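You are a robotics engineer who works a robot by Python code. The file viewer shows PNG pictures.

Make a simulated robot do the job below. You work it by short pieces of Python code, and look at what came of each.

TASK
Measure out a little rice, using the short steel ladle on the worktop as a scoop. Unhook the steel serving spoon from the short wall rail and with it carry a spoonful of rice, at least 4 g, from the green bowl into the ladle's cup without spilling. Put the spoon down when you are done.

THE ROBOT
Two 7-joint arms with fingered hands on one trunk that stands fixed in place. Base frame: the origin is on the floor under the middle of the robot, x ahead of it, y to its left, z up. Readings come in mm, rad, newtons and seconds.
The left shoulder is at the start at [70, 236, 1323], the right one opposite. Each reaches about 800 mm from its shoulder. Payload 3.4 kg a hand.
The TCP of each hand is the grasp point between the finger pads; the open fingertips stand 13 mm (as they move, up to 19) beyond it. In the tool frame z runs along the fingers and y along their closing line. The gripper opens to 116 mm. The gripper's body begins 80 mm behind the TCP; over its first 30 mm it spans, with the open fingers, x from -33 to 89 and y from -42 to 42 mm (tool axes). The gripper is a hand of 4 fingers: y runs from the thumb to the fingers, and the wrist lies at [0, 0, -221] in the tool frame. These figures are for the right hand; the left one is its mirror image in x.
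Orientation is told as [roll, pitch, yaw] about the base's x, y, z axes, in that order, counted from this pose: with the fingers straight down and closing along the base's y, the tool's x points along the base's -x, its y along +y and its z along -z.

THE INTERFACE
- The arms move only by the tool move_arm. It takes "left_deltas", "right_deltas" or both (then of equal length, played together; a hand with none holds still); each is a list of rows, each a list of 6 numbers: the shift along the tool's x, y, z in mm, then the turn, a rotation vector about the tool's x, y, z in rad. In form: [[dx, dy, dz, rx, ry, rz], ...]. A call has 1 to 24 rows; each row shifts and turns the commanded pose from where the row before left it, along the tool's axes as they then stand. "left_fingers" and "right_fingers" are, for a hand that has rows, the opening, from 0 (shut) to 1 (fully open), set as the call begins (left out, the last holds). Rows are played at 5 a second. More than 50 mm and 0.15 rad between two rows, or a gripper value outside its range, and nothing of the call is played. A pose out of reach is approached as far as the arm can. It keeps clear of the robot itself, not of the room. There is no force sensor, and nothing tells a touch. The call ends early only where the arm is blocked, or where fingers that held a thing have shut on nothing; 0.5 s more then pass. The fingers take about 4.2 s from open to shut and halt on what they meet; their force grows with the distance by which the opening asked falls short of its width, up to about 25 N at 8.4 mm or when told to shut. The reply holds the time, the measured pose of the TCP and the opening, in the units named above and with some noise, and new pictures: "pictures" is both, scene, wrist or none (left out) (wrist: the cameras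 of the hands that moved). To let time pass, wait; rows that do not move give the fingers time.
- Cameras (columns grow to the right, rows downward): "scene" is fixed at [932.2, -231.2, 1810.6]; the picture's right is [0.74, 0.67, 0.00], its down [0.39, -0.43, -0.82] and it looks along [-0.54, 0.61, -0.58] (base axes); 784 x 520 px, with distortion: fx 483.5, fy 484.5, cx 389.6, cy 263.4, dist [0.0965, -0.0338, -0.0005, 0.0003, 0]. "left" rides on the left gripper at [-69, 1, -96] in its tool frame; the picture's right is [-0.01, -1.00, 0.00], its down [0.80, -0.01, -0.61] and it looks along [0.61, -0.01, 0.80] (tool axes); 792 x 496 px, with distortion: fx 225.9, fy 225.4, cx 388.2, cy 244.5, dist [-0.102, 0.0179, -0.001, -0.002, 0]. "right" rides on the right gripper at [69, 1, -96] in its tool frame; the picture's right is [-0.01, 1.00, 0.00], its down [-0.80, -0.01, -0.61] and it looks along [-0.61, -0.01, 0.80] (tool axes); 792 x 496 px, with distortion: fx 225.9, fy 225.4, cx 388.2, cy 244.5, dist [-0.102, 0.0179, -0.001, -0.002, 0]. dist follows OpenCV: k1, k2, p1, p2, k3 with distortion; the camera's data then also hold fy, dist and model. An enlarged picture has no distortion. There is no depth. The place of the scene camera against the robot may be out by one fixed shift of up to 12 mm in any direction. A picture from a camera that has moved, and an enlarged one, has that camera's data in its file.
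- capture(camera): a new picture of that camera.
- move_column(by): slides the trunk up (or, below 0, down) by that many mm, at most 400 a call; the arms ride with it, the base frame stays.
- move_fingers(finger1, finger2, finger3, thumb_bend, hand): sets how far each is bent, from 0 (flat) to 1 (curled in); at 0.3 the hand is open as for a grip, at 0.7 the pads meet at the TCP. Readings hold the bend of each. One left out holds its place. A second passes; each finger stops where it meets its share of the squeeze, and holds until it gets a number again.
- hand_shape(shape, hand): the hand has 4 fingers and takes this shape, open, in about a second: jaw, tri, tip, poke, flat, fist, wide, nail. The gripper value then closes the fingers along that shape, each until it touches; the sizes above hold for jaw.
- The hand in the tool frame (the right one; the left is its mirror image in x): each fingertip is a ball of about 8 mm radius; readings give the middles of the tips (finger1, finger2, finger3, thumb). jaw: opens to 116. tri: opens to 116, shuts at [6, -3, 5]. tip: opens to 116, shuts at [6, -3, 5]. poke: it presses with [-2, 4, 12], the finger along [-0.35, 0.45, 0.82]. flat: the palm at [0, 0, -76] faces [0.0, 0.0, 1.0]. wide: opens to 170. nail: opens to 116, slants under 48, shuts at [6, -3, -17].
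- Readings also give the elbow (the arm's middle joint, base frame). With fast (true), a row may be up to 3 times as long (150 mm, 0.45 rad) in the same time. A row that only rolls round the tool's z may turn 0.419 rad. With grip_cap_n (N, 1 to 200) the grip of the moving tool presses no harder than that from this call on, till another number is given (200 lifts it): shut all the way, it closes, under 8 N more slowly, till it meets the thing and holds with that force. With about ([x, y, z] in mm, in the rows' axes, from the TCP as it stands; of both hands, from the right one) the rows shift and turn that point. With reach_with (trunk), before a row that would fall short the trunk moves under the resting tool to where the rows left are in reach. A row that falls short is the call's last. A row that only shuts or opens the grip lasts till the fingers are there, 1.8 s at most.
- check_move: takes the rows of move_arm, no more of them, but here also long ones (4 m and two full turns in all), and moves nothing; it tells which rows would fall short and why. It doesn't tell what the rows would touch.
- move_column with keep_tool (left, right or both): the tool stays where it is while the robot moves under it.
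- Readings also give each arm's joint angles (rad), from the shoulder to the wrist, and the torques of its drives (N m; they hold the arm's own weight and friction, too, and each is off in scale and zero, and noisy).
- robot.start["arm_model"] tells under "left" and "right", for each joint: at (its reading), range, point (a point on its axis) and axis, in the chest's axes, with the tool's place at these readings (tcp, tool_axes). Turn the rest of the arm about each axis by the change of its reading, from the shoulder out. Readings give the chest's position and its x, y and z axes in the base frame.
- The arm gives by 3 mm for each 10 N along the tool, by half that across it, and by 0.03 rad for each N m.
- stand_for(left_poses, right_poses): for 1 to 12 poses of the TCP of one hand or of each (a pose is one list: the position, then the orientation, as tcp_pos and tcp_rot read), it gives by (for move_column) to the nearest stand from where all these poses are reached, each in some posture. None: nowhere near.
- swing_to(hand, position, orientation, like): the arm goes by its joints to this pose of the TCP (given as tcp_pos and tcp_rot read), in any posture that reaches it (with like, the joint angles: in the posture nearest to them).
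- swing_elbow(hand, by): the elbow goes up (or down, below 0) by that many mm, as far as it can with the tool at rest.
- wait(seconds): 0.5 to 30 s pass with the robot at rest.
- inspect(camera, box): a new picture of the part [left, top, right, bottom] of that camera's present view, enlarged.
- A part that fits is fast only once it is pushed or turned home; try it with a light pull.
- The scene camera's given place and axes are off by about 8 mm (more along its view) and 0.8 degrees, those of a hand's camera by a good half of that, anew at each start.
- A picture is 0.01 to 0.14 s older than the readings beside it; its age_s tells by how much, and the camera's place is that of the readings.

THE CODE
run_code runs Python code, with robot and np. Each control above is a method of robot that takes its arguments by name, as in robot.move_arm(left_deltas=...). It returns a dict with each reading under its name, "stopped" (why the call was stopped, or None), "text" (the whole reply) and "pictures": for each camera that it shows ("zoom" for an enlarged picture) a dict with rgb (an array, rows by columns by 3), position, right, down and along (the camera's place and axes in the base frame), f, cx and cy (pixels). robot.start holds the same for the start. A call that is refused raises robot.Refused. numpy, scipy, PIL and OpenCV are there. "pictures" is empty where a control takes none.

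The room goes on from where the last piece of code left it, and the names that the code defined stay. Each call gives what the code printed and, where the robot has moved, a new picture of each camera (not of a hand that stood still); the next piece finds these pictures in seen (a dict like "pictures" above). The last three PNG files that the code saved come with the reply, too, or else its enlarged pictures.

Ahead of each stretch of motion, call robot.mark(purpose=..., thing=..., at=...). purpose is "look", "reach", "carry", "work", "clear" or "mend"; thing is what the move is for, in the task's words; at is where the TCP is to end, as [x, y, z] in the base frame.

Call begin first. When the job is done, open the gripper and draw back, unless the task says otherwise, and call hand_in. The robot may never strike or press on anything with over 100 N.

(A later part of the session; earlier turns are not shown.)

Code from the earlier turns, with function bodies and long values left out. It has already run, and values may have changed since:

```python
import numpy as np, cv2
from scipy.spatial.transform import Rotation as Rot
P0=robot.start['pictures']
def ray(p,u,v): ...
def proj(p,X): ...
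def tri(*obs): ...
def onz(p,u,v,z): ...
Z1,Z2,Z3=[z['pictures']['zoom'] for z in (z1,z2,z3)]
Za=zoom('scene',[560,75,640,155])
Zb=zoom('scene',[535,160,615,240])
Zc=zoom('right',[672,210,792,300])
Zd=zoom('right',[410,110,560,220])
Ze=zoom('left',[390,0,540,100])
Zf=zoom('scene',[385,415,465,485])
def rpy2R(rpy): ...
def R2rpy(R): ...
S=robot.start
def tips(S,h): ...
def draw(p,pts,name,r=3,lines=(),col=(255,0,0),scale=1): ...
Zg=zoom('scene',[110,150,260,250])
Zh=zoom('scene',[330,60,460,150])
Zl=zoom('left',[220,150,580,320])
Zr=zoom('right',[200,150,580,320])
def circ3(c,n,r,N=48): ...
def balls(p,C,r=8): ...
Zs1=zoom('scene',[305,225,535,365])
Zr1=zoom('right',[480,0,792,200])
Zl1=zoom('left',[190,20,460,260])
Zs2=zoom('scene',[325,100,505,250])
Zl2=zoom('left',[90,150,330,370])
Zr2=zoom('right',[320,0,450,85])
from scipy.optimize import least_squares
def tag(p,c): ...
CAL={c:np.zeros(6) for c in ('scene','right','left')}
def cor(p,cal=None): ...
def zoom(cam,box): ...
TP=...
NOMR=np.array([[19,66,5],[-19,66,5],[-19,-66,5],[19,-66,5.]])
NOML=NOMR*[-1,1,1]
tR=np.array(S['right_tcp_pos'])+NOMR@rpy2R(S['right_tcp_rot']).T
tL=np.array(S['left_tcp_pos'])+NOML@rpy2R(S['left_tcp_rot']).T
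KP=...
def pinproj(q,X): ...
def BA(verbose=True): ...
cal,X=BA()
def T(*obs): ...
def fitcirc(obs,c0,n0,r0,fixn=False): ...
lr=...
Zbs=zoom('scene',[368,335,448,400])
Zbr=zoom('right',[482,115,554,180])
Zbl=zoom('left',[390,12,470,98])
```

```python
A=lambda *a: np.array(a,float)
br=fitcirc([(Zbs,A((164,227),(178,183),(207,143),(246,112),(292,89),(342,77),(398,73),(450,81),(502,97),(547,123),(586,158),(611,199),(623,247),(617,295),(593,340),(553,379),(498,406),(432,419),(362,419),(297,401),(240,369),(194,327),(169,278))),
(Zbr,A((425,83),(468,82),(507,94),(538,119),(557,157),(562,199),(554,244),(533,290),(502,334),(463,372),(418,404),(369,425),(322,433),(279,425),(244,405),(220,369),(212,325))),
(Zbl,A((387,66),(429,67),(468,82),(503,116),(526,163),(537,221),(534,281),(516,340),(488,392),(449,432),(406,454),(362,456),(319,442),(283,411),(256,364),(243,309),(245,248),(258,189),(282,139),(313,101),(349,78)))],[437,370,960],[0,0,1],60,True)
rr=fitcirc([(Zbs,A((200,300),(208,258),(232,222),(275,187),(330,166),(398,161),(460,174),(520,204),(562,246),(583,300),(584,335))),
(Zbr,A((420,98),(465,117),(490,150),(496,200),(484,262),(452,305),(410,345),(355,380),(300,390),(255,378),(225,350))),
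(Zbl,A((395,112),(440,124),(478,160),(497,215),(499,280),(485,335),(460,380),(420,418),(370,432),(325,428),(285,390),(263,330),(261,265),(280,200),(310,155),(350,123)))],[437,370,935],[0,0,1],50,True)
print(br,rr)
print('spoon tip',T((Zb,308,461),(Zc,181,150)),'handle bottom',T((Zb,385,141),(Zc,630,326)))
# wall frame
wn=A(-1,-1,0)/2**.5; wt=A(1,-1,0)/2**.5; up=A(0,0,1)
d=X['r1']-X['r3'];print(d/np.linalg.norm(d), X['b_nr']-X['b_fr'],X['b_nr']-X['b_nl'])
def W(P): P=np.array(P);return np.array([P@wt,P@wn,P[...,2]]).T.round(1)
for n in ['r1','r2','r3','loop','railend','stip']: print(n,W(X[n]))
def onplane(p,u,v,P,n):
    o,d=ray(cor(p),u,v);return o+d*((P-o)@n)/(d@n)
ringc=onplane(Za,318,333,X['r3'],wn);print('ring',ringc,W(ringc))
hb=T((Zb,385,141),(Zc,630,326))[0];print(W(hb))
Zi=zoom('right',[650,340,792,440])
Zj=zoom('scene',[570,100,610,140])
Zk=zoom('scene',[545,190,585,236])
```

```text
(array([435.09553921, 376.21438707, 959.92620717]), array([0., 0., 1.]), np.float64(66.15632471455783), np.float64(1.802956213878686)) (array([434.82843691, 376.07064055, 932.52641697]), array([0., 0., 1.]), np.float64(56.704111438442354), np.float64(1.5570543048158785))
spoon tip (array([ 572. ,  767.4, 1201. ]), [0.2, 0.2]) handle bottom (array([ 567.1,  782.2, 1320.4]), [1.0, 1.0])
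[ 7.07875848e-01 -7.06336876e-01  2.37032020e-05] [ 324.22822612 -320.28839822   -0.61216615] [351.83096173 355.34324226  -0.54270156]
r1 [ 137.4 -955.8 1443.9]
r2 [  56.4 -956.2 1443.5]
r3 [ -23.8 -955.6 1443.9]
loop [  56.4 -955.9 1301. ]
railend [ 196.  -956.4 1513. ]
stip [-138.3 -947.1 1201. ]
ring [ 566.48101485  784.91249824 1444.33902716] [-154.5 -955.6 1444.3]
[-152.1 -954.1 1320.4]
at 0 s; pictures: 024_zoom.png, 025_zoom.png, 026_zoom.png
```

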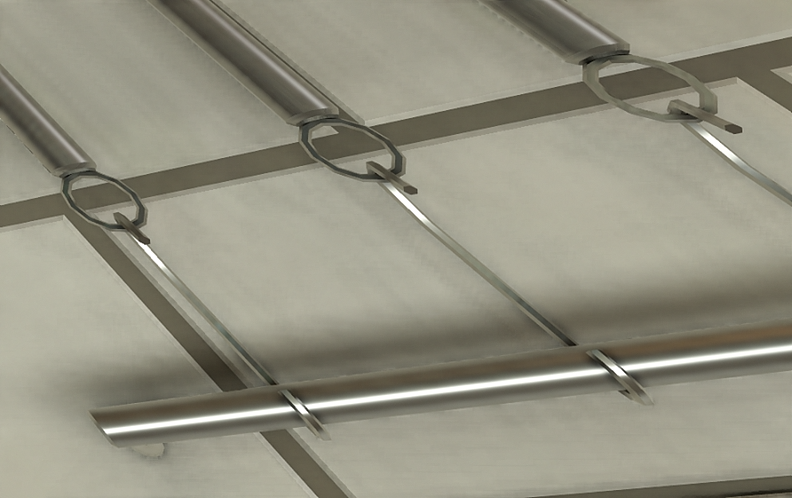

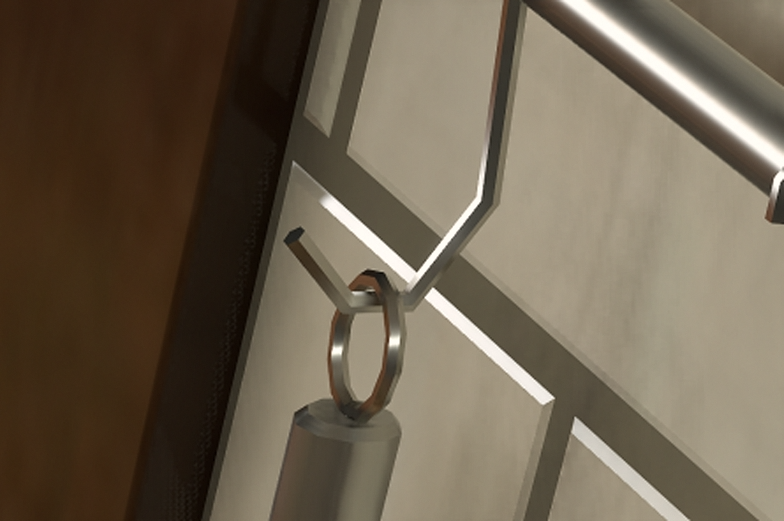

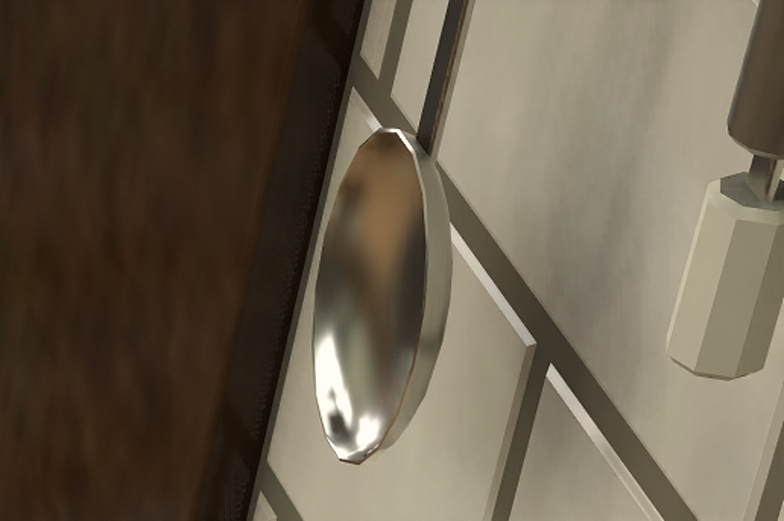

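```python
def fitell(obs,c0,R0_,a0,b0):
    t=np.linspace(0,2*np.pi,361)
    def mk(x):
        R=Rot.from_rotvec(x[5:8]).as_matrix()@R0_
        return x[:3]+np.outer(np.cos(t)*x[3],R[:,0])+np.outer(np.sin(t)*x[4],R[:,1]),R
    def res(x):
        C,R=mk(x);r=[]
        for p,pts in obs:
            q=cor(p);Q=pinproj(q,C);A_=Q[:-1];B=Q[1:]-A_
            for u in pts:
                tt=np.clip(((u-A_)*B).sum(1)/(B*B).sum(1),0,1);d=np.linalg.norm(A_+tt[:,None]*B-u,axis=1);i=d.argmin()
                r.append(d[i]*np.sign(B[i,0]*(u-A_[i])[1]-B[i,1]*(u-A_[i])[0]))
        return np.r_[r,x[5:]*0.1]
    s=least_squares(res,np.r_[c0,a0,b0,0,0,0]);return s.x[:3],mk(s.x)[1],s.x[3:5],np.sqrt(np.mean(s.fun**2))
sp_obs=[(Zk,A((384,128),(400,133),(413,152),(422,190),(426,245),(424,305),(415,365),(400,412),(380,448),(358,463),(340,460),(325,435),(316,390),(314,335),(318,270),(328,210),(343,165),(361,142))),
(Zc,A((181,150),(190,134),(210,121),(240,114),(280,114),(325,118),(370,127),(410,140),(445,158),(467,181),(470,203),(452,222),(420,235),(372,240),(320,236),(268,224),(225,206),(195,186),(181,167)))]
e=fitell(sp_obs,[568,772,1235],np.stack([-up,np.cross(wn,-up),wn],1),35,22)
print(e[0],W(e[0]),'\n',W(e[1].T*100)/100,e[2],e[3])
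for n,uv in dict(tip=(293,236),b1=(352,302),b2=(409,300),k=(489,202),top=(514,0),ringtop=(373,277),ringbot=(358,412),htop=(348,420)).items():
    print(n,W(onplane(Zj,*uv,ringc,wt)))
print('handle dia',np.linalg.norm(onplane(Zj,281,470,ringc,Zj['along'])-onplane(Zj,385,492,ringc,Zj['along'])))
print('hook tips',W(T((Z1,462,288),(Zi,146,241))[0]),W(T((Za,453,438),(Zi,735,129))[0]))
print('wall',W(onplane(Z1,618,247,X['railend']-12*wt,wt)), W(onplane(Za,417,54,X['railend'],up)),W(onplane(Za,285,48,X['railend'],up)))
print('stem',W(T((Zk,426,152),(Zc,432,233))[0]))
# hood
for uv in [(598,32),(596,68),(378,72),(378,38)]: print(uv,W(onplane(P0['scene'],*uv,-990*wn,wn)))
```

```text
[ 562.97361093  779.05643472 1231.97949016] [-152.8 -949.  1232. ] 
 [[-0.008 -0.013 -1.   ]
 [ 1.    -0.023 -0.008]
 [ 0.023  1.    -0.013]] [37.64922164 26.22866754] 1.1852292913478908
tip [-154.5 -939.4 1462.4]
b1 [-154.5 -951.5 1451.4]
b2 [-154.5 -960.7 1451.6]
k [-154.5 -969.8 1467.2]
top [-154.5 -965.9 1499.1]
ringtop [-154.5 -953.9 1455.5]
ringbot [-154.5 -956.7 1433.2]
htop [-154.5 -955.4 1431.9]
handle dia 17.001788257199404
hook tips [ 137.1 -940.4 1462.8] [ -23.2 -939.6 1462.6]
wall [ 184.  -999.4 1511.8] [-217.3 -996.3 1513. ] [-226.7 -956.3 1513. ]
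stem [-152.7 -953.9 1266.8]
(598, 32) [-291.3 -990.  1594.2]
(596, 68) [-258.7 -990.  1531.6]
(378, 72) [-16111.3   -990.   -2547.5]
(378, 38) [-15484.5   -990.   -1411.4]
at 0 s; pictures: none, as the robot has not moved
```

```python
AM=S['arm_model']['left'];q_at=np.array(AM['at']);QR=np.array(AM['range'])
def FK(q,chest=A(2.3,2.2,1322.3)):
    R=np.eye(3);t=np.zeros(3);pts=[]
    for i in range(7):
        a=np.array(AM['axis'][i]);p=np.array(AM['point'][i]);pts.append(R@p+t+chest)
        Ri=Rot.from_rotvec(a/np.linalg.norm(a)*(q[i]-q_at[i])).as_matrix();t=R@(p-Ri@p)+t;R=R@Ri
    return R@np.array(AM['tcp'])+t+chest,R@np.array(AM['tool_axes']).T,np.array(pts)
def pose(r): return np.array(r['left_tcp_pos'],float),rpy2R(r['left_tcp_rot'])
def rows_from(p0,poses):
    P,R=p0;out=[]
    for Q,Rq in poses:
        out.append(list(map(float,np.r_[R.T@(Q-P),Rot.from_matrix(R.T@Rq).as_rotvec()])));P,R=Q,Rq
    return out
def spoonR(az,pitch,roll=0):
    # tool x = toward the spoon tip, tool z = -opening normal; pitch>0 tip down; roll>0 opening turns to the spoon's left
    az,pitch,roll=np.radians([az,pitch,roll]);d=A(np.cos(az),np.sin(az),0);l=np.cross(up,d)
    a=d*np.cos(pitch)-up*np.sin(pitch);n=d*np.sin(pitch)+up*np.cos(pitch);n=n*np.cos(roll)+l*np.sin(roll)
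    return np.stack([a,np.cross(-n,a),-n],1)
for uv in [(596,68),(378,72),(366,70),(378,38)]: print('hood',uv,W(onplane(P0['scene'],*uv,-290*wt,wt)))
def fromW(t,n,z): return t*wt+n*wn+z*up
Rg=spoonR(225,90);Pg=fromW(-153.5,-953,1358);print(Rg.round(2),Pg)
TIP=A(164,0,-4)
def tippose(P,az,pitch,roll=0,pt=None):
    R=spoonR(az,pitch,roll);return np.array(P,float)-R@(TIP if pt is None else pt),R
BC=A(435,376,960);LC=lr[0]
def dirv(az): return A(np.cos(np.radians(az)),np.sin(np.radians(az)),0)
for az in (-40,-10,20):
    path=[(Pg+90*wn,Rg),(Pg,Rg),(Pg+30*wn+20*up,Rg),(Pg+120*wn+10*up,Rg),(A(420,570,1250),spoonR(270,65)),
      tippose(BC-15*dirv(az)+30*up,az,50),tippose(BC-10*dirv(az)-42*up,az,50),tippose(BC+42*dirv(az)-35*up,az,26),tippose(BC+45*dirv(az)+25*up,az,0),
      tippose(LC-40*dirv(33)+45*up,20,0),tippose(LC+10*dirv(33)-10*up,25,10),tippose(LC+10*dirv(33)-18*up,25,40),tippose(LC+15*dirv(33)-15*up,25,42,35),tippose(LC+15*dirv(33)-10*up,25,45,70)]
    r=robot.check_move(left_deltas=rows_from(pose(S),path));print(az,r['text'])
```

```text
hood (596, 68) [ -290.  -1004.4  1523.3]
hood (378, 72) [-290.  -524.7 1528.9]
hood (366, 70) [-290.  -498.7 1533.4]
hood (378, 38) [-290.  -526.  1595.4]
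[[-0.   -0.71  0.71]
 [-0.    0.71  0.71]
 [-1.    0.   -0.  ]] [ 565.33187156  782.41365338 1358.        ]
-40 left hand would fall short: row 1, 2, 4, 5, 6 (row 1: joint 5 at its end (1 is at the shoulder); short by 14.0 mm and 0.07 rad; another posture of the arm reaches the last pose; with reach_with the robot looks for a place from which the rows are in reach)
left fingertips at the last pose, as now bent (base frame): [[532.0, 188.0, 1100.0], [557.0, 200.0, 1073.0], [458.0, 204.0, 985.0], [434.0, 192.0, 1012.0]]
-10 left hand would fall short: row 1, 2, 4, 5, 6, 7 (row 1: joint 5 at its end (1 is at the shoulder); short by 14.0 mm and 0.07 rad; another posture of the arm reaches the last pose; with reach_with the robot looks for a place from which the rows are in reach)
left fingertips at the last pose, as now bent (base frame): [[532.0, 188.0, 1100.0], [557.0, 200.0, 1073.0], [458.0, 204.0, 986.0], [434.0, 192.0, 1012.0]]
20 left hand would fall short: row 1, 2, 4, 5, 6, 7 (row 1: joint 5 at its end (1 is at the shoulder); short by 14.0 mm and 0.07 rad; another posture of the arm reaches the last pose; with reach_with the robot looks for a place from which the rows are in reach)
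left fingertips at the last pose, as now bent (base frame): [[532.0, 188.0, 1100.0], [557.0, 200.0, 1073.0], [458.0, 204.0, 986.0], [434.0, 192.0, 1012.0]]
at 0 s; pictures: scene
```

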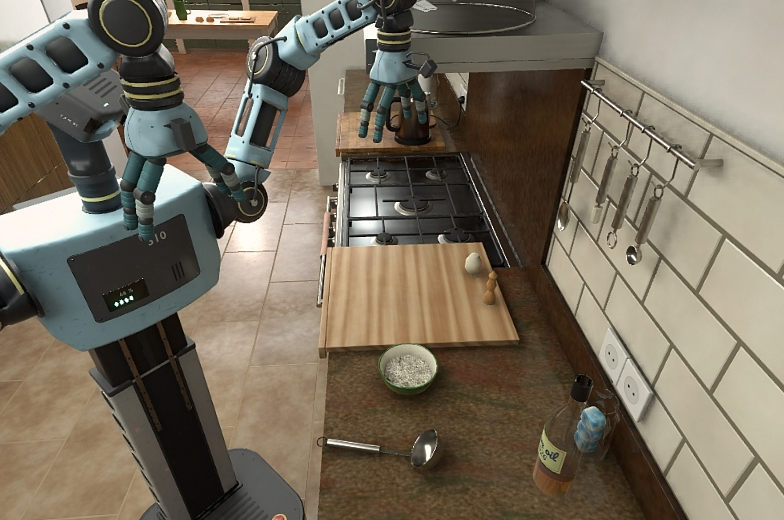

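```python
AX=np.array(AM['axis']);AX/=np.linalg.norm(AX,axis=1)[:,None];PT=np.array(AM['point'])
def rod(a,t):
    K=np.array([[0,-a[2],a[1]],[a[2],0,-a[0]],[-a[1],a[0],0]]);return np.eye(3)+np.sin(t)*K+(1-np.cos(t))*K@K
CH=A(2.3,2.2,1322.3)
def FK(q,chest=None):
    chest=CH if chest is None else chest
    R=np.eye(3);t=np.zeros(3);pts=[];ax=[]
    for i in range(7):
        pts.append(R@PT[i]+t+chest);ax.append(R@AX[i]);Ri=rod(AX[i],q[i]-q_at[i]);t=R@(PT[i]-Ri@PT[i])+t;R=R@Ri
    return R@np.array(AM['tcp'])+t+chest,R@np.array(AM['tool_axes']).T,np.array(pts),np.array(ax)
def swivel(pts):
    s,e,w=pts[1],pts[3],pts[5];u=(w-s)/np.linalg.norm(w-s);dn=-up+u*u[2];dn/=np.linalg.norm(dn);lf=np.cross(u,dn)
    v=e-s;return np.degrees(np.arctan2(v@lf,v@dn))
def IK(P,R,q0,sw=None,chest=None):
    def res(q):
        p,r,pts,_=FK(q,chest);e=np.r_[(p-P)/100,Rot.from_matrix(r@R.T).as_rotvec()]
        return np.r_[e*10,(q-q0)*0.01,0 if sw is None else np.radians((swivel(pts)-sw+180)%360-180)]
    s=least_squares(res,np.clip(q0,QR[:,0]+1e-3,QR[:,1]-1e-3),bounds=(QR[:,0],QR[:,1]),max_nfev=60)
    return s.x,np.linalg.norm(s.fun[:6])/10,swivel(FK(s.x,chest)[2])
print(swivel(FK(q_at)[2]))
keys={'pre':(Pg+90*wn,Rg),'grasp':(Pg,Rg),'mid':(A(420,570,1250),spoonR(270,55)),'s-40':tippose(BC-10*dirv(-40)-42*up,-40,50),'s0':tippose(BC-10*dirv(0)-42*up,0,50),
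 's-90':tippose(BC-10*dirv(-90)-42*up,-90,50),'lev':tippose(BC+45*dirv(-40)+25*up,-40,0),'lad':tippose(LC+10*dirv(33)-10*up,25,5),'pour':tippose(LC+15*dirv(33)-10*up,25,45,70)}
for k,(P,R) in keys.items():
    for sw in (20,60,100,140):
        out=[]
        for w in ([0,1,0],[0,-1,0],[2,1,-2],[-2,1,2],[2,-1,2],[-2,-1,-2],[2,-1,-2],[-2,1,-2]):
            q,err,s_=IK(P,R,np.r_[1.0,0.8,0,1.0,w],sw)
            if err<2e-3 and abs(s_-sw)<3 and not any(np.abs(q-o).max()<.1 for o in out): out.append(q)
        print(k,sw,[o.round(2).tolist() for o in out])
```

```text
123.95868732915294
pre 20 [[0.33, 0.77, 0.62, 1.68, 0.14, -0.84, 1.82]]
pre 60 [[-0.27, 1.21, 0.7, 1.68, 0.16, -0.76, 2.5]]
pre 100 []
pre 140 []
grasp 20 [[0.72, 0.89, 0.32, 1.14, 0.16, -0.58, 1.78]]
grasp 60 [[0.68, 1.27, -0.22, 1.14, 0.19, -0.52, 2.46]]
grasp 100 []
grasp 140 []
mid 20 []
mid 60 []
mid 100 [[2.59, 1.31, -2.55, 1.89, 0.89, -1.91, -2.83], [-0.55, 1.83, 0.59, 1.89, -2.25, 1.91, 0.31]]
mid 140 [[-0.25, 2.4, -0.06, 1.89, -1.77, 1.43, 0.53]]
s-40 20 []
s-40 60 []
s-40 100 []
s-40 140 []
s0 20 []
s0 60 []
s0 100 [[1.41, 1.1, -1.79, 1.51, 1.87, -2.01, -1.13], [1.41, 1.1, -1.79, 1.51, -1.27, 2.01, 2.01]]
s0 140 []
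s-90 20 [[0.2, 0.34, 0.04, 1.82, 2.57, 1.89, -0.32], [0.2, 0.34, 0.04, 1.82, -0.57, -1.89, 2.82]]
s-90 60 []
s-90 100 [[1.4, 1.18, -1.8, 1.82, 0.74, -1.79, -2.42], [1.4, 1.18, -1.8, 1.82, -2.4, 1.79, 0.72]]
s-90 140 []
lev 20 []
lev 60 [[-0.35, 0.91, 0.37, 1.96, 0.98, -1.75, -2.17]]
lev 100 [[1.73, 1.69, -2.11, 1.96, -1.74, 1.23, 1.18], [-1.15, 1.42, 0.8, 1.96, 1.38, -1.27, -1.97], [1.73, 1.69, -2.11, 1.96, 1.4, -1.23, -1.96]]
lev 140 [[-0.4, 2.1, -0.36, 1.96, -1.28, 0.69, 1.14], [-0.4, 2.1, -0.36, 1.96, 1.86, -0.69, -2.01]]
lad 20 [[0.35, 0.23, -0.34, 1.67, -2.73, 1.98, 2.41], [0.35, 0.23, -0.34, 1.67, 0.41, -1.98, -0.73]]
lad 60 [[0.71, 0.66, -0.95, 1.67, -2.13, 1.66, 2.79], [0.71, 0.66, -0.95, 1.67, 1.01, -1.66, -0.35]]
lad 100 [[1.41, 0.75, -1.87, 1.67, -1.65, 1.19, 2.94], [1.41, 0.75, -1.87, 1.67, 1.5, -1.19, -0.2]]
lad 140 [[1.89, 0.45, -2.57, 1.67, -1.12, 0.75, 2.84], [1.89, 0.45, -2.57, 1.67, 2.02, -0.75, -0.3]]
pour 20 [[0.25, 0.36, 0.16, 1.39, -1.5, 1.63, 2.51], [0.25, 0.36, 0.16, 1.39, 1.64, -1.63, -0.63]]
pour 60 [[0.32, 0.82, -0.41, 1.39, -0.92, 1.24, 2.36], [0.32, 0.82, -0.4, 1.39, 2.22, -1.24, -0.78]]
pour 100 [[0.98, 1.11, -1.49, 1.39, -0.18, 1.02, 1.96]]
pour 140 []
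at 0 s; pictures: none, as the robot has not moved
```

```python
def IKf(P,R,q0,sw,chest=None,it=30):
    q=q0.copy()
    for k in range(it):
        p,r,pts,ax=FK(q,chest)
        J=np.zeros((7,7));J[:3]=np.cross(ax,p-pts).T/200;J[3:6]=ax.T
        s,e,w=pts[1],pts[3],pts[5];u=(w-s)/np.linalg.norm(w-s);v=e-s;v=v-u*(v@u);tn=np.cross(u,v)/(v@v)
        Je=np.cross(ax[:3],e-pts[:3]);Jw=np.cross(ax[:3],w-pts[:3])*((e-s)@u)/np.linalg.norm(w-s);J[6,:3]=(Je-Jw)@tn
        er=np.r_[(P-p)/200,Rot.from_matrix(R@r.T).as_rotvec(),np.radians((sw-swivel(pts)+180)%360-180)]
        if np.abs(er).max()<1e-3: return q,True
        dq=J.T@np.linalg.solve(J@J.T+1e-4*np.eye(7),er);q+=dq*min(1,0.5/np.abs(dq).max())
    return q,False
def G(al,be): # tool axes in the spoon frame
    return (Rot.from_rotvec([np.radians(be),0,0])*Rot.from_rotvec([0,np.radians(al),0])).as_matrix()
print((Rg@G(10,10))[:,2])
def feas(P,R,chest=None):
    out=[];q=A(.6,.7,-.3,1.3,-2.2,1.2,1.0)
    for sw in range(0,181,20):
        q,ok=IKf(P,R,q,sw,chest)
        if q[5]<0: q[4]+=np.pi;q[5]*=-1;q[6]+=np.pi
        q=(q+np.pi)%(2*np.pi)-np.pi
        m=np.minimum(q-QR[:,0],QR[:,1]-q)[3:]
        out.append('%5.2f(%d)'%(m.min(),m.argmin()+4) if ok else '   --   ')
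    return ' '.join(out)
for al,be in [(0,0),(12,0),(12,12),(20,0),(20,15)]:
    print('alpha',al,'beta',be)
    ks={'pre':(Pg+70*wn,Rg),'grasp':(Pg,Rg)}
    for az in (-90,-60,-30,0,25): ks['s%d'%az]=tippose(BC+5*dirv(az)-42*up,az,40)
    ks['lad']=tippose(LC+10*dirv(33)-10*up,15,5);ks['pour']=tippose(LC+15*dirv(33)-10*up,15,45,60)
    for k,(P,R) in ks.items(): print('%6s'%k,feas(P,R@G(al,be)))
pts=A((205,385),(234,422),(277,455),(327,475),(385,482),(445,479),(497,463),(541,436),(575,400))
for z in (905,910,915,920,925): print(z,[round(float(np.linalg.norm(onz(cor(Zbs),u,v,z)[:2]-br[0][:2])),1) for u,v in pts])
```

```text
[ 0.80670728  0.56486252 -0.17364818]
alpha 0 beta 0
   pre -0.17(5) -0.13(5) -0.11(5) -0.11(5) -0.13(5) -0.17(5) -0.23(5) -0.26(5) -0.20(5) -0.15(5)
 grasp -0.16(5) -0.12(5) -0.09(5) -0.09(5) -0.11(5) -0.16(5) -0.22(5) -0.26(5) -0.18(5) -0.13(5)
  s-90  0.24(6)  0.10(5) -0.23(5)  0.01(5)  0.20(6)  0.37(6)  0.58(6)  0.72(4)  0.72(4)  0.72(4)
  s-60 -0.06(6) -0.21(6) -0.26(5) -0.20(6) -0.05(6)  0.16(6)  0.40(6)  0.65(6)  0.77(4)  0.77(4)
  s-30 -0.38(6) -0.51(6) -0.50(6) -0.37(6) -0.16(6)  0.08(6)  0.33(6)  0.57(6)  0.79(6)  0.81(4)
    s0 -0.65(6) -0.68(6) -0.55(6) -0.33(6) -0.09(6)  0.15(6)  0.39(6)  0.59(6)  0.76(6)  0.84(4)
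   s25 -0.73(6) -0.62(6) -0.41(6) -0.16(6)  0.08(6)  0.31(6)  0.52(6)  0.69(6)  0.80(6)  0.83(6)
   lad -0.25(5) -0.00(6)  0.13(6)  0.33(6)  0.32(7)  0.26(7)  0.27(7)  0.37(7)  0.65(7)  0.79(4)
  pour -0.10(6)  0.07(6)  0.24(6)  0.40(6)  0.53(6)  0.62(6)  0.65(6)  0.63(6)  0.55(6)  0.43(6)
alpha 12 beta 0
   pre -0.19(5) -0.05(5)  0.09(5)  0.20(5)  0.29(5)  0.35(5)  0.33(5)  0.20(5) -0.11(5) -0.04(5)
 grasp -0.19(5) -0.03(5)  0.13(5)  0.28(5)  0.41(5)  0.51(5)  0.57(5)  0.53(5)  0.13(5)  0.19(5)
  s-90  0.12(6) -0.14(5) -0.08(5)  0.14(6)  0.30(6)  0.51(6)  0.74(6)  0.75(4)  0.75(4)  0.75(4)
  s-60 -0.12(6) -0.21(6) -0.20(6) -0.09(6)  0.10(6)  0.33(6)  0.58(6)  0.70(4)  0.70(4)  0.70(4)
  s-30 -0.37(6) -0.46(6) -0.40(6) -0.23(6) -0.00(6)  0.26(6)  0.52(6)  0.66(4)  0.66(4)  0.66(4)
    s0 -0.59(6) -0.59(6) -0.44(6) -0.21(6)  0.05(6)  0.32(6)  0.58(6)  0.63(4)  0.63(4)  0.63(4)
   s25 -0.65(6) -0.54(6) -0.33(6) -0.07(6)  0.20(6)  0.46(6)  0.61(7)  0.63(4)  0.63(4)  0.63(4)
   lad -0.23(5) -0.02(5)  0.24(6)  0.33(7)  0.16(7)  0.03(7) -0.07(7) -0.12(7) -0.06(7)  0.60(4)
  pour -0.03(6)  0.18(6)  0.39(6)  0.54(7)  0.66(7)  0.85(7)  0.97(6)  0.95(6)  0.85(6)  0.69(6)
alpha 12 beta 12
   pre  0.14(5)  0.31(5)  0.45(5)  0.57(5)  0.65(5)  0.66(5)  0.41(5)  0.05(5)  0.60(5)  0.62(7)
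 grasp  0.18(5)  0.38(5)  0.57(5)  0.77(5)  0.94(4)  0.94(4)  0.94(4) -0.06(7)  0.23(7)  0.18(7)
  s-90  0.05(5) -0.23(5) -0.06(5)  0.20(5)  0.43(5)  0.58(4)  0.58(4)  0.58(4)  0.58(4)  0.58(4)
  s-60  0.05(6) -0.07(5) -0.12(5)  0.03(6)  0.19(6)  0.41(6)  0.51(4)  0.51(4)  0.51(4)  0.51(4)
  s-30 -0.23(6) -0.35(6) -0.35(6) -0.21(6)  0.00(6)  0.26(6)  0.51(4)  0.51(4)  0.51(4)  0.51(4)
    s0 -0.51(6) -0.58(6) -0.49(6) -0.28(6) -0.02(6)  0.25(6)  0.52(6)  0.56(4)  0.56(4)  0.56(4)
   s25 -0.65(6) -0.62(6) -0.43(6) -0.19(6)  0.07(6)  0.34(6)  0.54(7)  0.65(4)  0.65(4)  0.65(4)
   lad -0.02(5) -0.20(5)  0.09(6)  0.23(6)  0.12(7) -0.01(7) -0.09(7) -0.11(7) -0.05(7)  0.26(7)
  pour -0.14(6)  0.04(6)  0.24(6)  0.44(6)  0.62(7)  0.77(7)  0.86(6)  0.88(6)  0.82(6)  0.70(6)
alpha 20 beta 0
   pre -0.20(5) -0.00(5)  0.19(5)  0.37(5)  0.52(5)  0.66(5)  0.77(5)  0.82(5)  0.62(5)  0.41(5)
 grasp -0.20(5)  0.02(5)  0.23(5)  0.45(5)  0.66(5)  0.88(5)  0.90(4)  0.90(4)  0.90(4)  0.90(7)
  s-90  0.04(6) -0.26(5)  0.05(6)  0.18(6)  0.36(6)  0.58(6)  0.79(4)  0.79(4)  0.79(4)  0.79(4)
  s-60 -0.15(6) -0.27(5) -0.16(6) -0.01(6)  0.20(6)  0.44(6)  0.68(4)  0.68(4)  0.68(4)  0.68(4)
  s-30 -0.36(6) -0.41(6) -0.32(6) -0.13(6)  0.11(6)  0.38(6)  0.57(4)  0.57(4)  0.57(4)  0.57(4)
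    s0 -0.54(6) -0.52(6) -0.36(6) -0.12(6)  0.15(6)  0.43(6)  0.51(4)  0.51(4)  0.51(4)  0.51(4)
   s25 -0.58(6) -0.48(6) -0.27(6) -0.01(6)  0.27(6)  0.43(7)  0.49(4)  0.49(4)  0.49(4)  0.49(4)
   lad -0.18(5) -0.12(5)  0.13(5)  0.27(7)  0.05(7) -0.13(7)  0.03(7)  0.20(7)  0.43(7)  0.50(4)
  pour  0.02(6)  0.24(6)  0.39(7)  0.43(7)  0.53(7)  0.73(7)  0.94(4)  0.94(4)  0.94(4)  0.86(6)
alpha 20 beta 15
   pre  0.16(5)  0.38(5)  0.59(5)  0.78(5)  0.98(5)  1.16(4)  1.16(4)  0.95(7) -0.01(7)  0.08(7)
 grasp  0.20(5)  0.45(5)  0.71(5)  0.76(4)  0.76(4)  0.76(4)  0.76(4)  0.76(4)  0.41(7)  0.19(7)
  s-90 -0.13(5) -0.14(5)  0.13(5)  0.37(5)  0.58(5)  0.59(4)  0.59(4)  0.59(4)  0.59(4)  0.59(4)
  s-60  0.05(6) -0.24(5)  0.02(5)  0.15(6)  0.34(6)  0.45(4)  0.45(4)  0.45(4)  0.45(4)  0.45(4)
  s-30 -0.18(6) -0.27(6) -0.24(6) -0.09(6)  0.12(6)  0.38(6)  0.39(4)  0.39(4)  0.39(4)  0.39(4)
    s0 -0.43(6) -0.50(6) -0.41(6) -0.21(6)  0.05(6)  0.33(6)  0.42(4)  0.42(4)  0.42(4)  0.42(4)
   s25 -0.58(6) -0.57(6) -0.41(6) -0.16(6)  0.11(6)  0.38(7)  0.44(7)  0.52(4)  0.52(4)  0.52(4)
   lad  0.09(5) -0.22(5) -0.02(5)  0.23(6)  0.04(7) -0.13(7) -0.02(7)  0.07(7)  0.12(7)  0.05(7)
  pour -0.13(6)  0.07(6)  0.28(6)  0.43(7)  0.50(7)  0.64(7)  0.85(7)  1.04(4)  1.01(6)  0.88(6)
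905 [55.1, 50.4, 46.8, 44.2, 42.5, 44.0, 46.8, 50.7, 55.9]
910 [55.7, 52.2, 49.8, 48.0, 46.6, 47.8, 49.8, 52.6, 56.5]
915 [56.6, 54.3, 52.9, 51.8, 50.7, 51.6, 52.9, 54.7, 57.4]
920 [57.8, 56.6, 56.2, 55.7, 54.8, 55.5, 56.1, 57.0, 58.6]
925 [59.3, 59.1, 59.5, 59.5, 58.8, 59.3, 59.5, 59.6, 60.1]
at 0 s; pictures: none, as the robot has not moved
```

```python
from scipy.spatial.transform import Slerp, RotationSpline
from scipy.interpolate import CubicSpline, PchipInterpolator
def ease(n,k=0.25):
    t=(np.arange(n*20)+.5)/(n*20);v=np.minimum(1,np.minimum(t,1-t)/k+0.15);s=np.cumsum(v);return (s/s[-1])[19::20]
def line(p0,p1,n,k=0.25):
    sl=Slerp([0,1],Rot.from_matrix([p0[1],p1[1]]));ss=np.clip(ease(n,k),0,1) if k else np.arange(1,n+1)/n
    return [(p0[0]+(p1[0]-p0[0])*s,sl(s).as_matrix()) for s in ss]
def lim(rows): r=np.array(rows);return np.linalg.norm(r[:,:3],axis=1).max().round(1),np.linalg.norm(r[:,3:],axis=1).max().round(3)
def sim_arm(path,q0,chest=None):
    q=np.array(q0,float);out=[]
    for P,R in path:
        for k in range(25):
            p,r,pts,ax=FK(q,chest);J=np.vstack([np.cross(ax,p-pts).T/200,ax.T])
            er=np.r_[(P-p)/200,Rot.from_matrix(R@r.T).as_rotvec()]
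            if np.abs(er).max()<1e-3: break
            q=np.clip(q+J.T@np.linalg.solve(J@J.T+1e-3*np.eye(6),er),QR[:,0],QR[:,1])
        out.append((q.copy(),pts,np.abs(er).max()))
    return out
def hood_clear(pts):
    L=W(np.linspace(pts[3],pts[5],20));d=np.stack([np.maximum(L[:,0]+280,0),np.maximum(L[:,1]+495,0),np.maximum(1522-L[:,2],0)],1);return np.linalg.norm(d,axis=1).min()
RG=Rg@G(12,0);PRE=(Pg-75*RG[:,2],RG)
path=line(pose(S),PRE,15);rows=rows_from(pose(S),path);print(lim(rows))
for q,pts,er in sim_arm(path+line(PRE,(Pg,RG),3),q_at): print(q.round(2),W(pts[3]),round(swivel(pts)),round(hood_clear(pts)),round(er,3))
print(robot.check_move(left_deltas=rows_from(pose(S),path+line(PRE,(Pg,RG),3)))['text'])
print('hood from left cam',[W(onz(cor(Zl2),u,v,1525)) for u,v in [(0,429),(125,458),(250,491)]])
```

```text
(np.float64(28.7), np.float64(0.125))
[ 0.18  2.55 -0.02  1.24 -0.66  1.97 -1.77] [-234.6 -315.9 1551.1] 123 126 0.0
[ 0.2   2.53 -0.04  1.26 -0.69  1.9  -1.76] [-240.6 -315.6 1548. ] 122 120 0.0
[ 0.24  2.51 -0.07  1.3  -0.73  1.8  -1.72] [-249.8 -315.  1543. ] 120 111 0.0
[ 0.28  2.48 -0.11  1.35 -0.79  1.66 -1.68] [-260.9 -314.2 1536.3] 119 101 0.0
[ 0.33  2.45 -0.16  1.41 -0.86  1.52 -1.63] [-271.5 -313.6 1529.1] 117 91 0.0
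[ 0.37  2.43 -0.21  1.46 -0.92  1.37 -1.56] [-280.9 -313.4 1521.8] 116 82 0.0
[ 0.4   2.4  -0.27  1.52 -1.    1.21 -1.49] [-288.3 -314.  1515.2] 116 75 0.0
[ 0.42  2.39 -0.34  1.57 -1.08  1.05 -1.4 ] [-293.1 -315.5 1510. ] 117 69 0.0
[ 0.42  2.38 -0.4   1.6  -1.18  0.88 -1.29] [-294.2 -318.6 1507.3] 119 64 0.0
[ 0.38  2.38 -0.46  1.63 -1.29  0.69 -1.14] [-289.9 -323.7 1508.5] 123 62 0.0
[ 0.29  2.41 -0.52  1.63 -1.45  0.5  -0.9 ] [-276.6 -331.6 1515.5] 130 66 0.0
[ 0.13  2.46 -0.58  1.61 -1.77  0.3  -0.44] [-250.  -344.4 1527.3] 141 76 0.0
[ 0.08  2.38 -0.55  1.58 -2.22  0.34  0.  ] [-252.2 -363.5 1512.4] 139 76 0.0
[ 0.1   2.25 -0.48  1.54 -2.4   0.43  0.07] [-267.8 -379.5 1485.8] 131 78 0.0
[ 0.1   2.19 -0.44  1.52 -2.49  0.47  0.1 ] [-272.4 -387.5 1472.8] 127 82 0.0
[-0.03  2.15 -0.36  1.4  -2.46  0.43  0.07] [-260.9 -403.9 1464.4] 128 86 0.0
[-0.25  2.14 -0.22  1.22 -2.4   0.35  0.04] [-239.4 -425.7 1453.7] 131 96 0.001
[-0.44  2.16 -0.14  1.06 -2.31  0.27  0.02] [-217.  -441.3 1446.6] 136 108 0.001
every row is in reach
left fingertips at the last pose, as now bent (base frame): [[524.0, 834.0, 1377.0], [518.0, 829.0, 1340.0], [611.0, 735.0, 1340.0], [617.0, 741.0, 1377.0]]
hood from left cam [array([-280.7, -660.8, 1525. ]), array([-279.2, -637.3, 1525. ]), array([-280.9, -608.8, 1525. ])]
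at 0 s; pictures: scene
```

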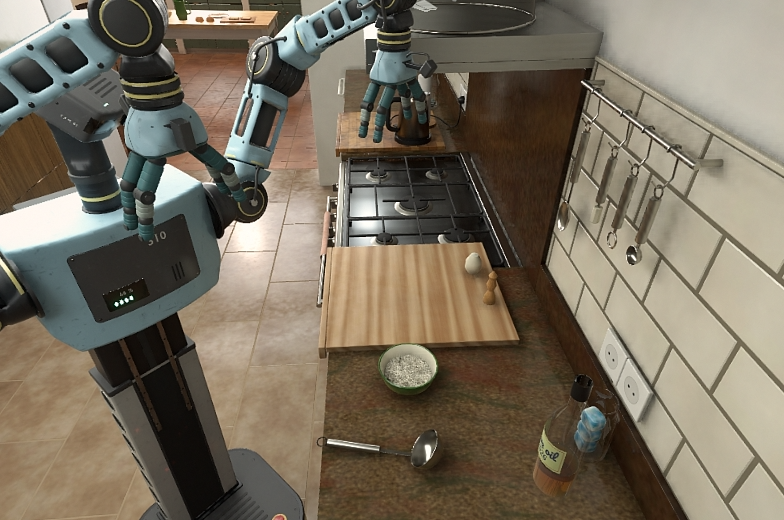

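```python
PRE=(Pg-80*RG[:,2],RG)
ss=ease(16);path=[(P+np.sin(np.pi*s)*(40*wt-45*up+15*wn),R) for (P,R),s in zip(line(pose(S),PRE,16),ss)]
rows=rows_from(pose(S),path);print(lim(rows))
for q,pts,er in sim_arm(path+line(PRE,(Pg,RG),3),q_at): print(q.round(2),W(pts[3]),round(swivel(pts)),round(hood_clear(pts)),round(er,3))
for sw in (80,100,120,140):
    q=q_at.copy();c=[]
    for P,R in path+line(PRE,(Pg,RG),3):
        q,ok=IKf(P,R,q,sw);c.append(round(hood_clear(FK(q)[2])))
    print(sw,c)
print(robot.check_move(left_deltas=rows_from(pose(S),path+line(PRE,(Pg,RG),3)))['text'])
```

```text
(np.float64(30.1), np.float64(0.117))
[ 0.18  2.55 -0.02  1.26 -0.65  1.97 -1.76] [-235.3 -315.1 1551. ] 124 128 0.0
[ 0.21  2.53 -0.04  1.32 -0.68  1.89 -1.73] [-242.4 -313.4 1548. ] 123 124 0.0
[ 0.26  2.51 -0.07  1.39 -0.71  1.76 -1.67] [-252.3 -311.2 1543.2] 122 120 0.0
[ 0.31  2.49 -0.11  1.49 -0.77  1.61 -1.6 ] [-263.6 -308.8 1536.9] 121 115 0.0
[ 0.35  2.47 -0.17  1.58 -0.84  1.46 -1.52] [-273.2 -307.  1530.8] 121 111 0.0
[ 0.39  2.45 -0.22  1.66 -0.91  1.3  -1.45] [-280.5 -305.8 1525.6] 121 107 0.0
[ 0.41  2.45 -0.28  1.72 -0.99  1.14 -1.36] [-285.3 -305.4 1521.9] 122 103 0.0
[ 0.41  2.44 -0.35  1.76 -1.09  0.99 -1.27] [-287.  -306.1 1520.1] 124 99 0.0
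[ 0.39  2.45 -0.41  1.79 -1.18  0.83 -1.16] [-285.4 -308.1 1520.5] 126 95 0.0
[ 0.35  2.46 -0.46  1.79 -1.3   0.67 -1.02] [-279.4 -312.2 1523.6] 130 91 0.0
[ 0.28  2.49 -0.52  1.78 -1.44  0.51 -0.83] [-267.2 -318.6 1529.8] 135 91 0.001
[ 0.17  2.53 -0.57  1.74 -1.67  0.34 -0.51] [-246.7 -328.6 1538.3] 143 93 0.0
[ 0.11  2.47 -0.57  1.69 -2.08  0.32 -0.09] [-245.4 -346.6 1528.8] 143 87 0.0
[ 0.14  2.32 -0.52  1.62 -2.3   0.42  0.01] [-265.5 -365.5 1500.6] 134 78 0.0
[ 0.14  2.23 -0.48  1.57 -2.43  0.47  0.06] [-273.8 -377.8 1481.8] 129 79 0.0
[ 0.13  2.18 -0.46  1.55 -2.49  0.49  0.09] [-276.8 -384.2 1471.9] 126 82 0.0
[ 0.    2.14 -0.36  1.42 -2.46  0.45  0.05] [-265.2 -401.7 1462.9] 127 86 0.0
[-0.23  2.12 -0.21  1.23 -2.4   0.37  0.01] [-242.8 -424.9 1451.6] 129 96 0.0
[-0.43  2.15 -0.12  1.06 -2.31  0.28 -0.01] [-219.1 -441.5 1444.5] 135 109 0.001
80 [88, 84, 79, 74, 71, 71, 75, 80, 87, 96, 107, 118, 130, 139, 145, 149, 154, 161, 168]
100 [104, 101, 97, 92, 88, 83, 78, 76, 75, 78, 83, 90, 100, 109, 115, 119, 125, 134, 143]
120 [124, 121, 118, 114, 110, 105, 100, 94, 88, 82, 78, 77, 78, 82, 85, 88, 92, 104, 117]
140 [143, 141, 139, 136, 133, 129, 124, 119, 112, 105, 97, 90, 84, 82, 81, 82, 85, 95, 109]
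every row is in reach
left fingertips at the last pose, as now bent (base frame): [[523.0, 834.0, 1377.0], [518.0, 829.0, 1340.0], [611.0, 735.0, 1340.0], [617.0, 741.0, 1377.0]]
at 0 s; pictures: scene
```

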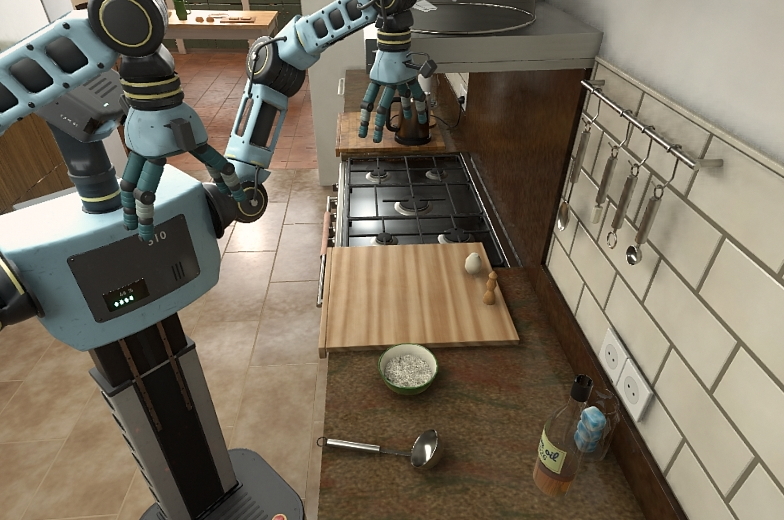

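```python
CMD=pose(S)
def go(path,pictures='none',**kw):
    global CMD,LAST
    rows=rows_from(CMD,path);print('rows',len(rows),lim(rows))
    if pictures!='none': kw['pictures']=pictures
    r=robot.move_arm(left_deltas=rows,**kw);CMD=path[-1];LAST=r
    P,R=pose(r)
    print('t',r['time'],'stopped',r['stopped'],'pos',P,'err',(P-CMD[0]).round(1),Rot.from_matrix(R@CMD[1].T).as_rotvec().round(4),'gap',r['left_finger_gap'])
    print('q',r['left_joint angles'],'elbow',r['left_elbow'],'chest',r['chest position'],'\ntips',r['left_fingertips'],r['left_bend'],'\ntq',r['left_joint torques'])
    return r
robot.mark(purpose='reach',thing='steel serving spoon',at=Pg.round().tolist())
r=go(path,left_fingers=0.36)
print(r['text'])
```

```text
rows 16 (np.float64(30.1), np.float64(0.117))
t 4.1 stopped None pos [ 508.9  726.9 1374. ] err [-1.1 -0.2 -0.6] [0.0014 0.0019 0.0014] gap 40.7
q [0.447, 1.908, -0.442, 1.562, -2.466, 0.674, -0.318] elbow [58.5, 495.3, 1403.9] chest [2.7, 2.4, 1321.8] 
tips [[-19.5, 28.6, 5.0], [18.8, 28.8, 4.9], [18.8, -28.7, 5.1], [-19.3, -28.8, 4.8]] [0.56, 0.56, 0.55, 0.56] 
tq [6.42, 9.1, 5.15, -2.04, -0.65, -0.36, 0.09]
time: 4.1
left_tcp_pos: [508.9, 726.9, 1374.0]
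left_tcp_rot: [0.011, -1.361, 0.776]
left_finger_gap: 40.7
left_shape: jaw
left_bend: [0.56, 0.56, 0.55, 0.56]
left_fingertips: [[-19.5, 28.6, 5.0], [18.8, 28.8, 4.9], [18.8, -28.7, 5.1], [-19.3, -28.8, 4.8]]
left_joint angles: [0.447, 1.908, -0.442, 1.562, -2.466, 0.674, -0.318]
left_joint torques: [6.42, 9.1, 5.15, -2.04, -0.65, -0.36, 0.09]
left_elbow: [58.5, 495.3, 1403.9]
right_tcp_pos: [348.9, 11.8, 1497.5]
right_tcp_rot: [0.001, 0.0, -0.001]
right_finger_gap: 116.0
right_shape: jaw
right_bend: [0.3, 0.3, 0.3, 0.3]
right_fingertips: [[19.3, 65.7, 5.0], [-19.7, 66.3, 4.6], [-19.2, -66.0, 4.7], [19.6, -65.6, 5.8]]
right_joint angles: [2.71, -0.014, -1.911, 0.92, -0.447, 2.012, 2.569]
right_joint torques: [10.53, 4.9, 2.49, -5.76, 0.02, -0.01, -0.1]
right_elbow: [192.2, -203.9, 1569.6]
left joints allow a turn about the tool's z of: [3.84, -3.491]
trunk travel left (down, up): [-830.0, 110.0]
chest position: [2.7, 2.4, 1321.8]
chest axes: [[1.0, 0.0, -0.0016], [0.0, 1.0, -0.002], [0.0016, 0.002, 1.0]]
at 4 s; pictures: scene, left
```

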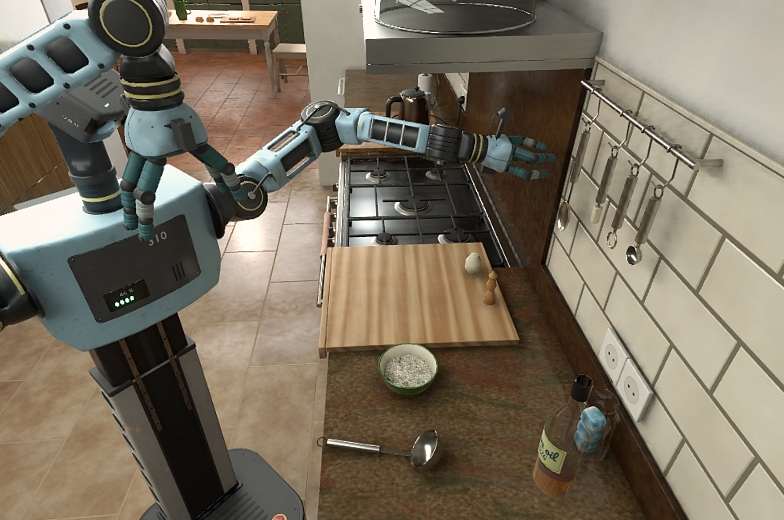

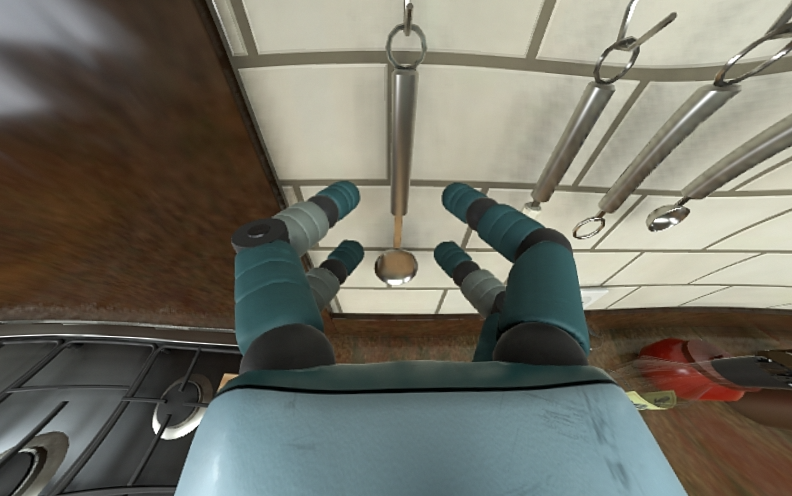

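```python
Zm=zoom('left',[300,170,500,300]);Zn=zoom('left',[340,0,480,90]);Zo=zoom('scene',[475,110,605,200])
print(pinproj(cor(Zn),ringc),pinproj(cor(Zm),hb),pinproj(cor(Zm),tips(r,'left')),pinproj(cor(Zo),tips(r,'left')))
tp=tips(r,'left')
draw(cor(Zm),[hb,e[0]],'a.png',lines=balls(cor(Zm),tp));draw(cor(Zn),[ringc],'b.png');draw(cor(Zo),[hb],'c.png',lines=balls(cor(Zo),tp))
```

```text
[[336.92883838 280.92992454]] [[378.33855432 160.27738408]] [[180.94932294  97.81181858]
 [205.15612439 316.98635744]
 [556.62272781 320.15734107]
 [603.56819007 105.10429334]] [[414.71817877 214.02283861]
 [376.79651289 305.57008747]
 [423.17223104 370.28774133]
 [462.46834815 276.18357118]]
at 4 s; pictures: a.png, b.png, c.png
```

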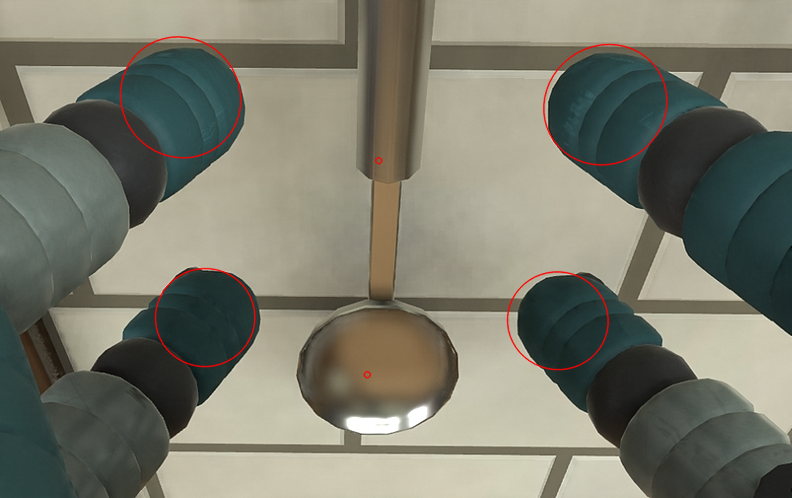

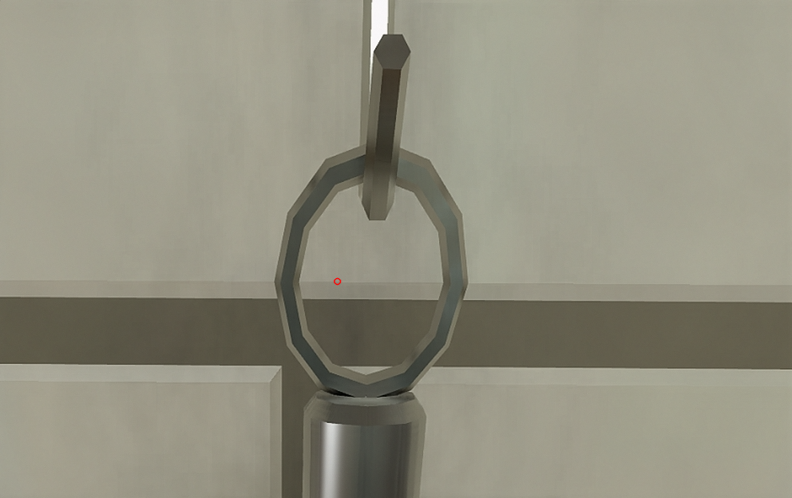

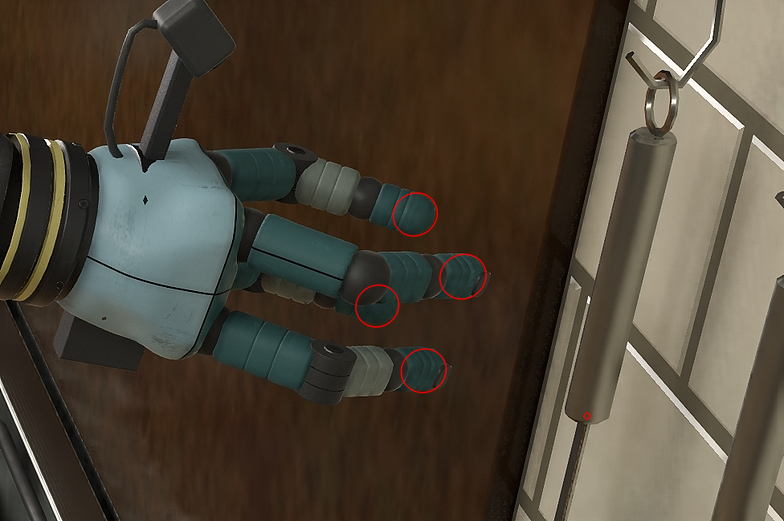

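```python
ring2=T((Zn,372,279),(Zj,367,345));hb2=T((Zm,388,167),(Zb,385,141),(Zc,630,326));print(W(ring2[0]),ring2[1],W(hb2[0]),hb2[1])
ht=T((Zn,392,51),(Zj,294,235));print('hook tip',W(ht[0]),ht[1])
sp_obs2=sp_obs+[(Zm,A((297,370),(300,391),(310,409),(329,423),(352,432),(376,434),(401,432),(424,423),(443,409),(455,391),(458,370),(456,350),(446,332),(428,317),(405,309),(380,306),(356,309),(333,317),(314,332),(302,350)))]
e2=fitell(sp_obs2,e[0],e[1],37,26);print(W(e2[0]),W(e2[1].T*100)/100,e2[2],e2[3])
print('predicted at fingers',[W(x) for x in tp])
Hc=fromW(-151,-954.3,1358)
def tool(sp,al,be,z0=4.7):
    P,R=sp;Rt=R@G(al,be);return P-z0*Rt[:,2],Rt
TIP=A(164,0,-6)
for al,be in [(0,8),(4,4),(6,0)]:
  for az in (-60,-30,0):
    sp=[(Hc,Rg),(Hc+30*wn+20*up,Rg),(Hc+110*wn+10*wt-20*up,spoonR(232,75)),(A(450,590,1200),spoonR(265,45)),
      tippose(BC-25*dirv(az)+20*up,az,38),tippose(BC+5*dirv(az)-42*up,az,42),tippose(BC+42*dirv(az)-35*up,az,26),tippose(BC+45*dirv(az)+25*up,az,0),
      tippose(LC-40*dirv(33)+45*up,5,0),tippose(LC+10*dirv(33)-10*up,12,10),tippose(LC+10*dirv(33)-18*up,12,35,10),tippose(LC+15*dirv(33)-15*up,12,42,35),tippose(LC+15*dirv(33)-10*up,12,45,70)]
    print(al,be,az,robot.check_move(left_deltas=rows_from(CMD,[tool(s,al,be) for s in sp]))['text'].split('\n')[0])
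```

```text
[-150.4 -953.7 1445.3] [0.6, 0.6] [-150.3 -952.3 1321. ] [1.1, 1.7, 1.0]
hook tip [-150.6 -937.9 1463.3] [0.6, 0.6]
[-150.5 -947.5 1233.4] [[-0.009 -0.007 -1.   ]
 [ 1.    -0.008 -0.009]
 [ 0.008  1.    -0.007]] [37.32376873 26.81672468] 2.8481512276863157
predicted at fingers [array([-182.7, -882.8, 1392.1]), array([-183. , -874.7, 1354.7]), array([-125.5, -875. , 1354.5]), array([-125.3, -882.6, 1391.8])]
0 8 -60 every row is in reach
0 8 -30 every row is in reach
0 8 0 every row is in reach
4 4 -60 every row is in reach
4 4 -30 every row is in reach
4 4 0 every row is in reach
6 0 -60 every row is in reach
6 0 -30 every row is in reach
6 0 0 every row is in reach
at 4 s; pictures: scene
```

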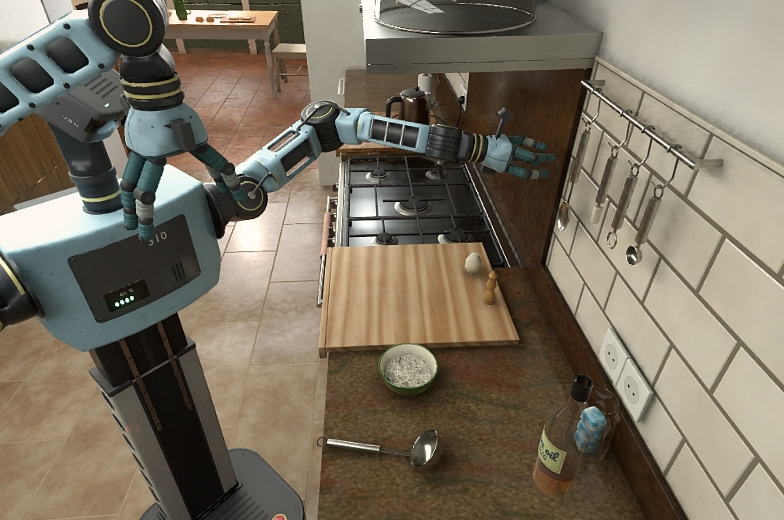

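```python
AL,BE=3,5
Hc=fromW(-151,-953.5,1359)
GR=tool((Hc,Rg),AL,BE,4.2)
robot.mark(purpose='reach',thing='steel serving spoon',at=GR[0].round().tolist())
r=go(line(CMD,GR,7),left_fingers=0.27)
Zp=zoom('scene',[520,110,620,200]);Zq=zoom('left',[280,60,520,330]);tp=tips(r,'left');print(W(tp))
draw(cor(Zp),[],'a.png',lines=balls(cor(Zp),tp)+[A(ring2[0],hb2[0]),tp[[0,3]],tp[[1,2]]]);draw(cor(Zq),[],'b.png',lines=balls(cor(Zq),tp)+[A(ring2[0],hb2[0])])
```

```text
rows 7 (np.float64(13.3), np.float64(0.031))
t 7.2 stopped None pos [ 562.7  776.3 1362.2] err [-1.5 -2.   3. ] [-0.0044  0.0047 -0.0011] gap 31.3
q [0.607, 1.358, -0.178, 1.178, -2.656, 0.501, -0.876] elbow [127.5, 505.5, 1289.1] chest [2.2, 2.5, 1323.8] 
tips [[-18.7, 23.9, 4.9], [19.5, 24.1, 4.8], [19.3, -24.0, 4.9], [-18.8, -24.5, 5.3]] [0.59, 0.59, 0.59, 0.59] 
tq [9.38, 8.99, 4.62, 2.17, -0.39, -0.87, 0.13]
[[-174.3 -954.9 1380.6]
 [-174.7 -952.6 1342.4]
 [-126.8 -948.4 1342.7]
 [-126.1 -951.  1380.7]]
at 7 s; pictures: scene, left, a.png, b.png
```

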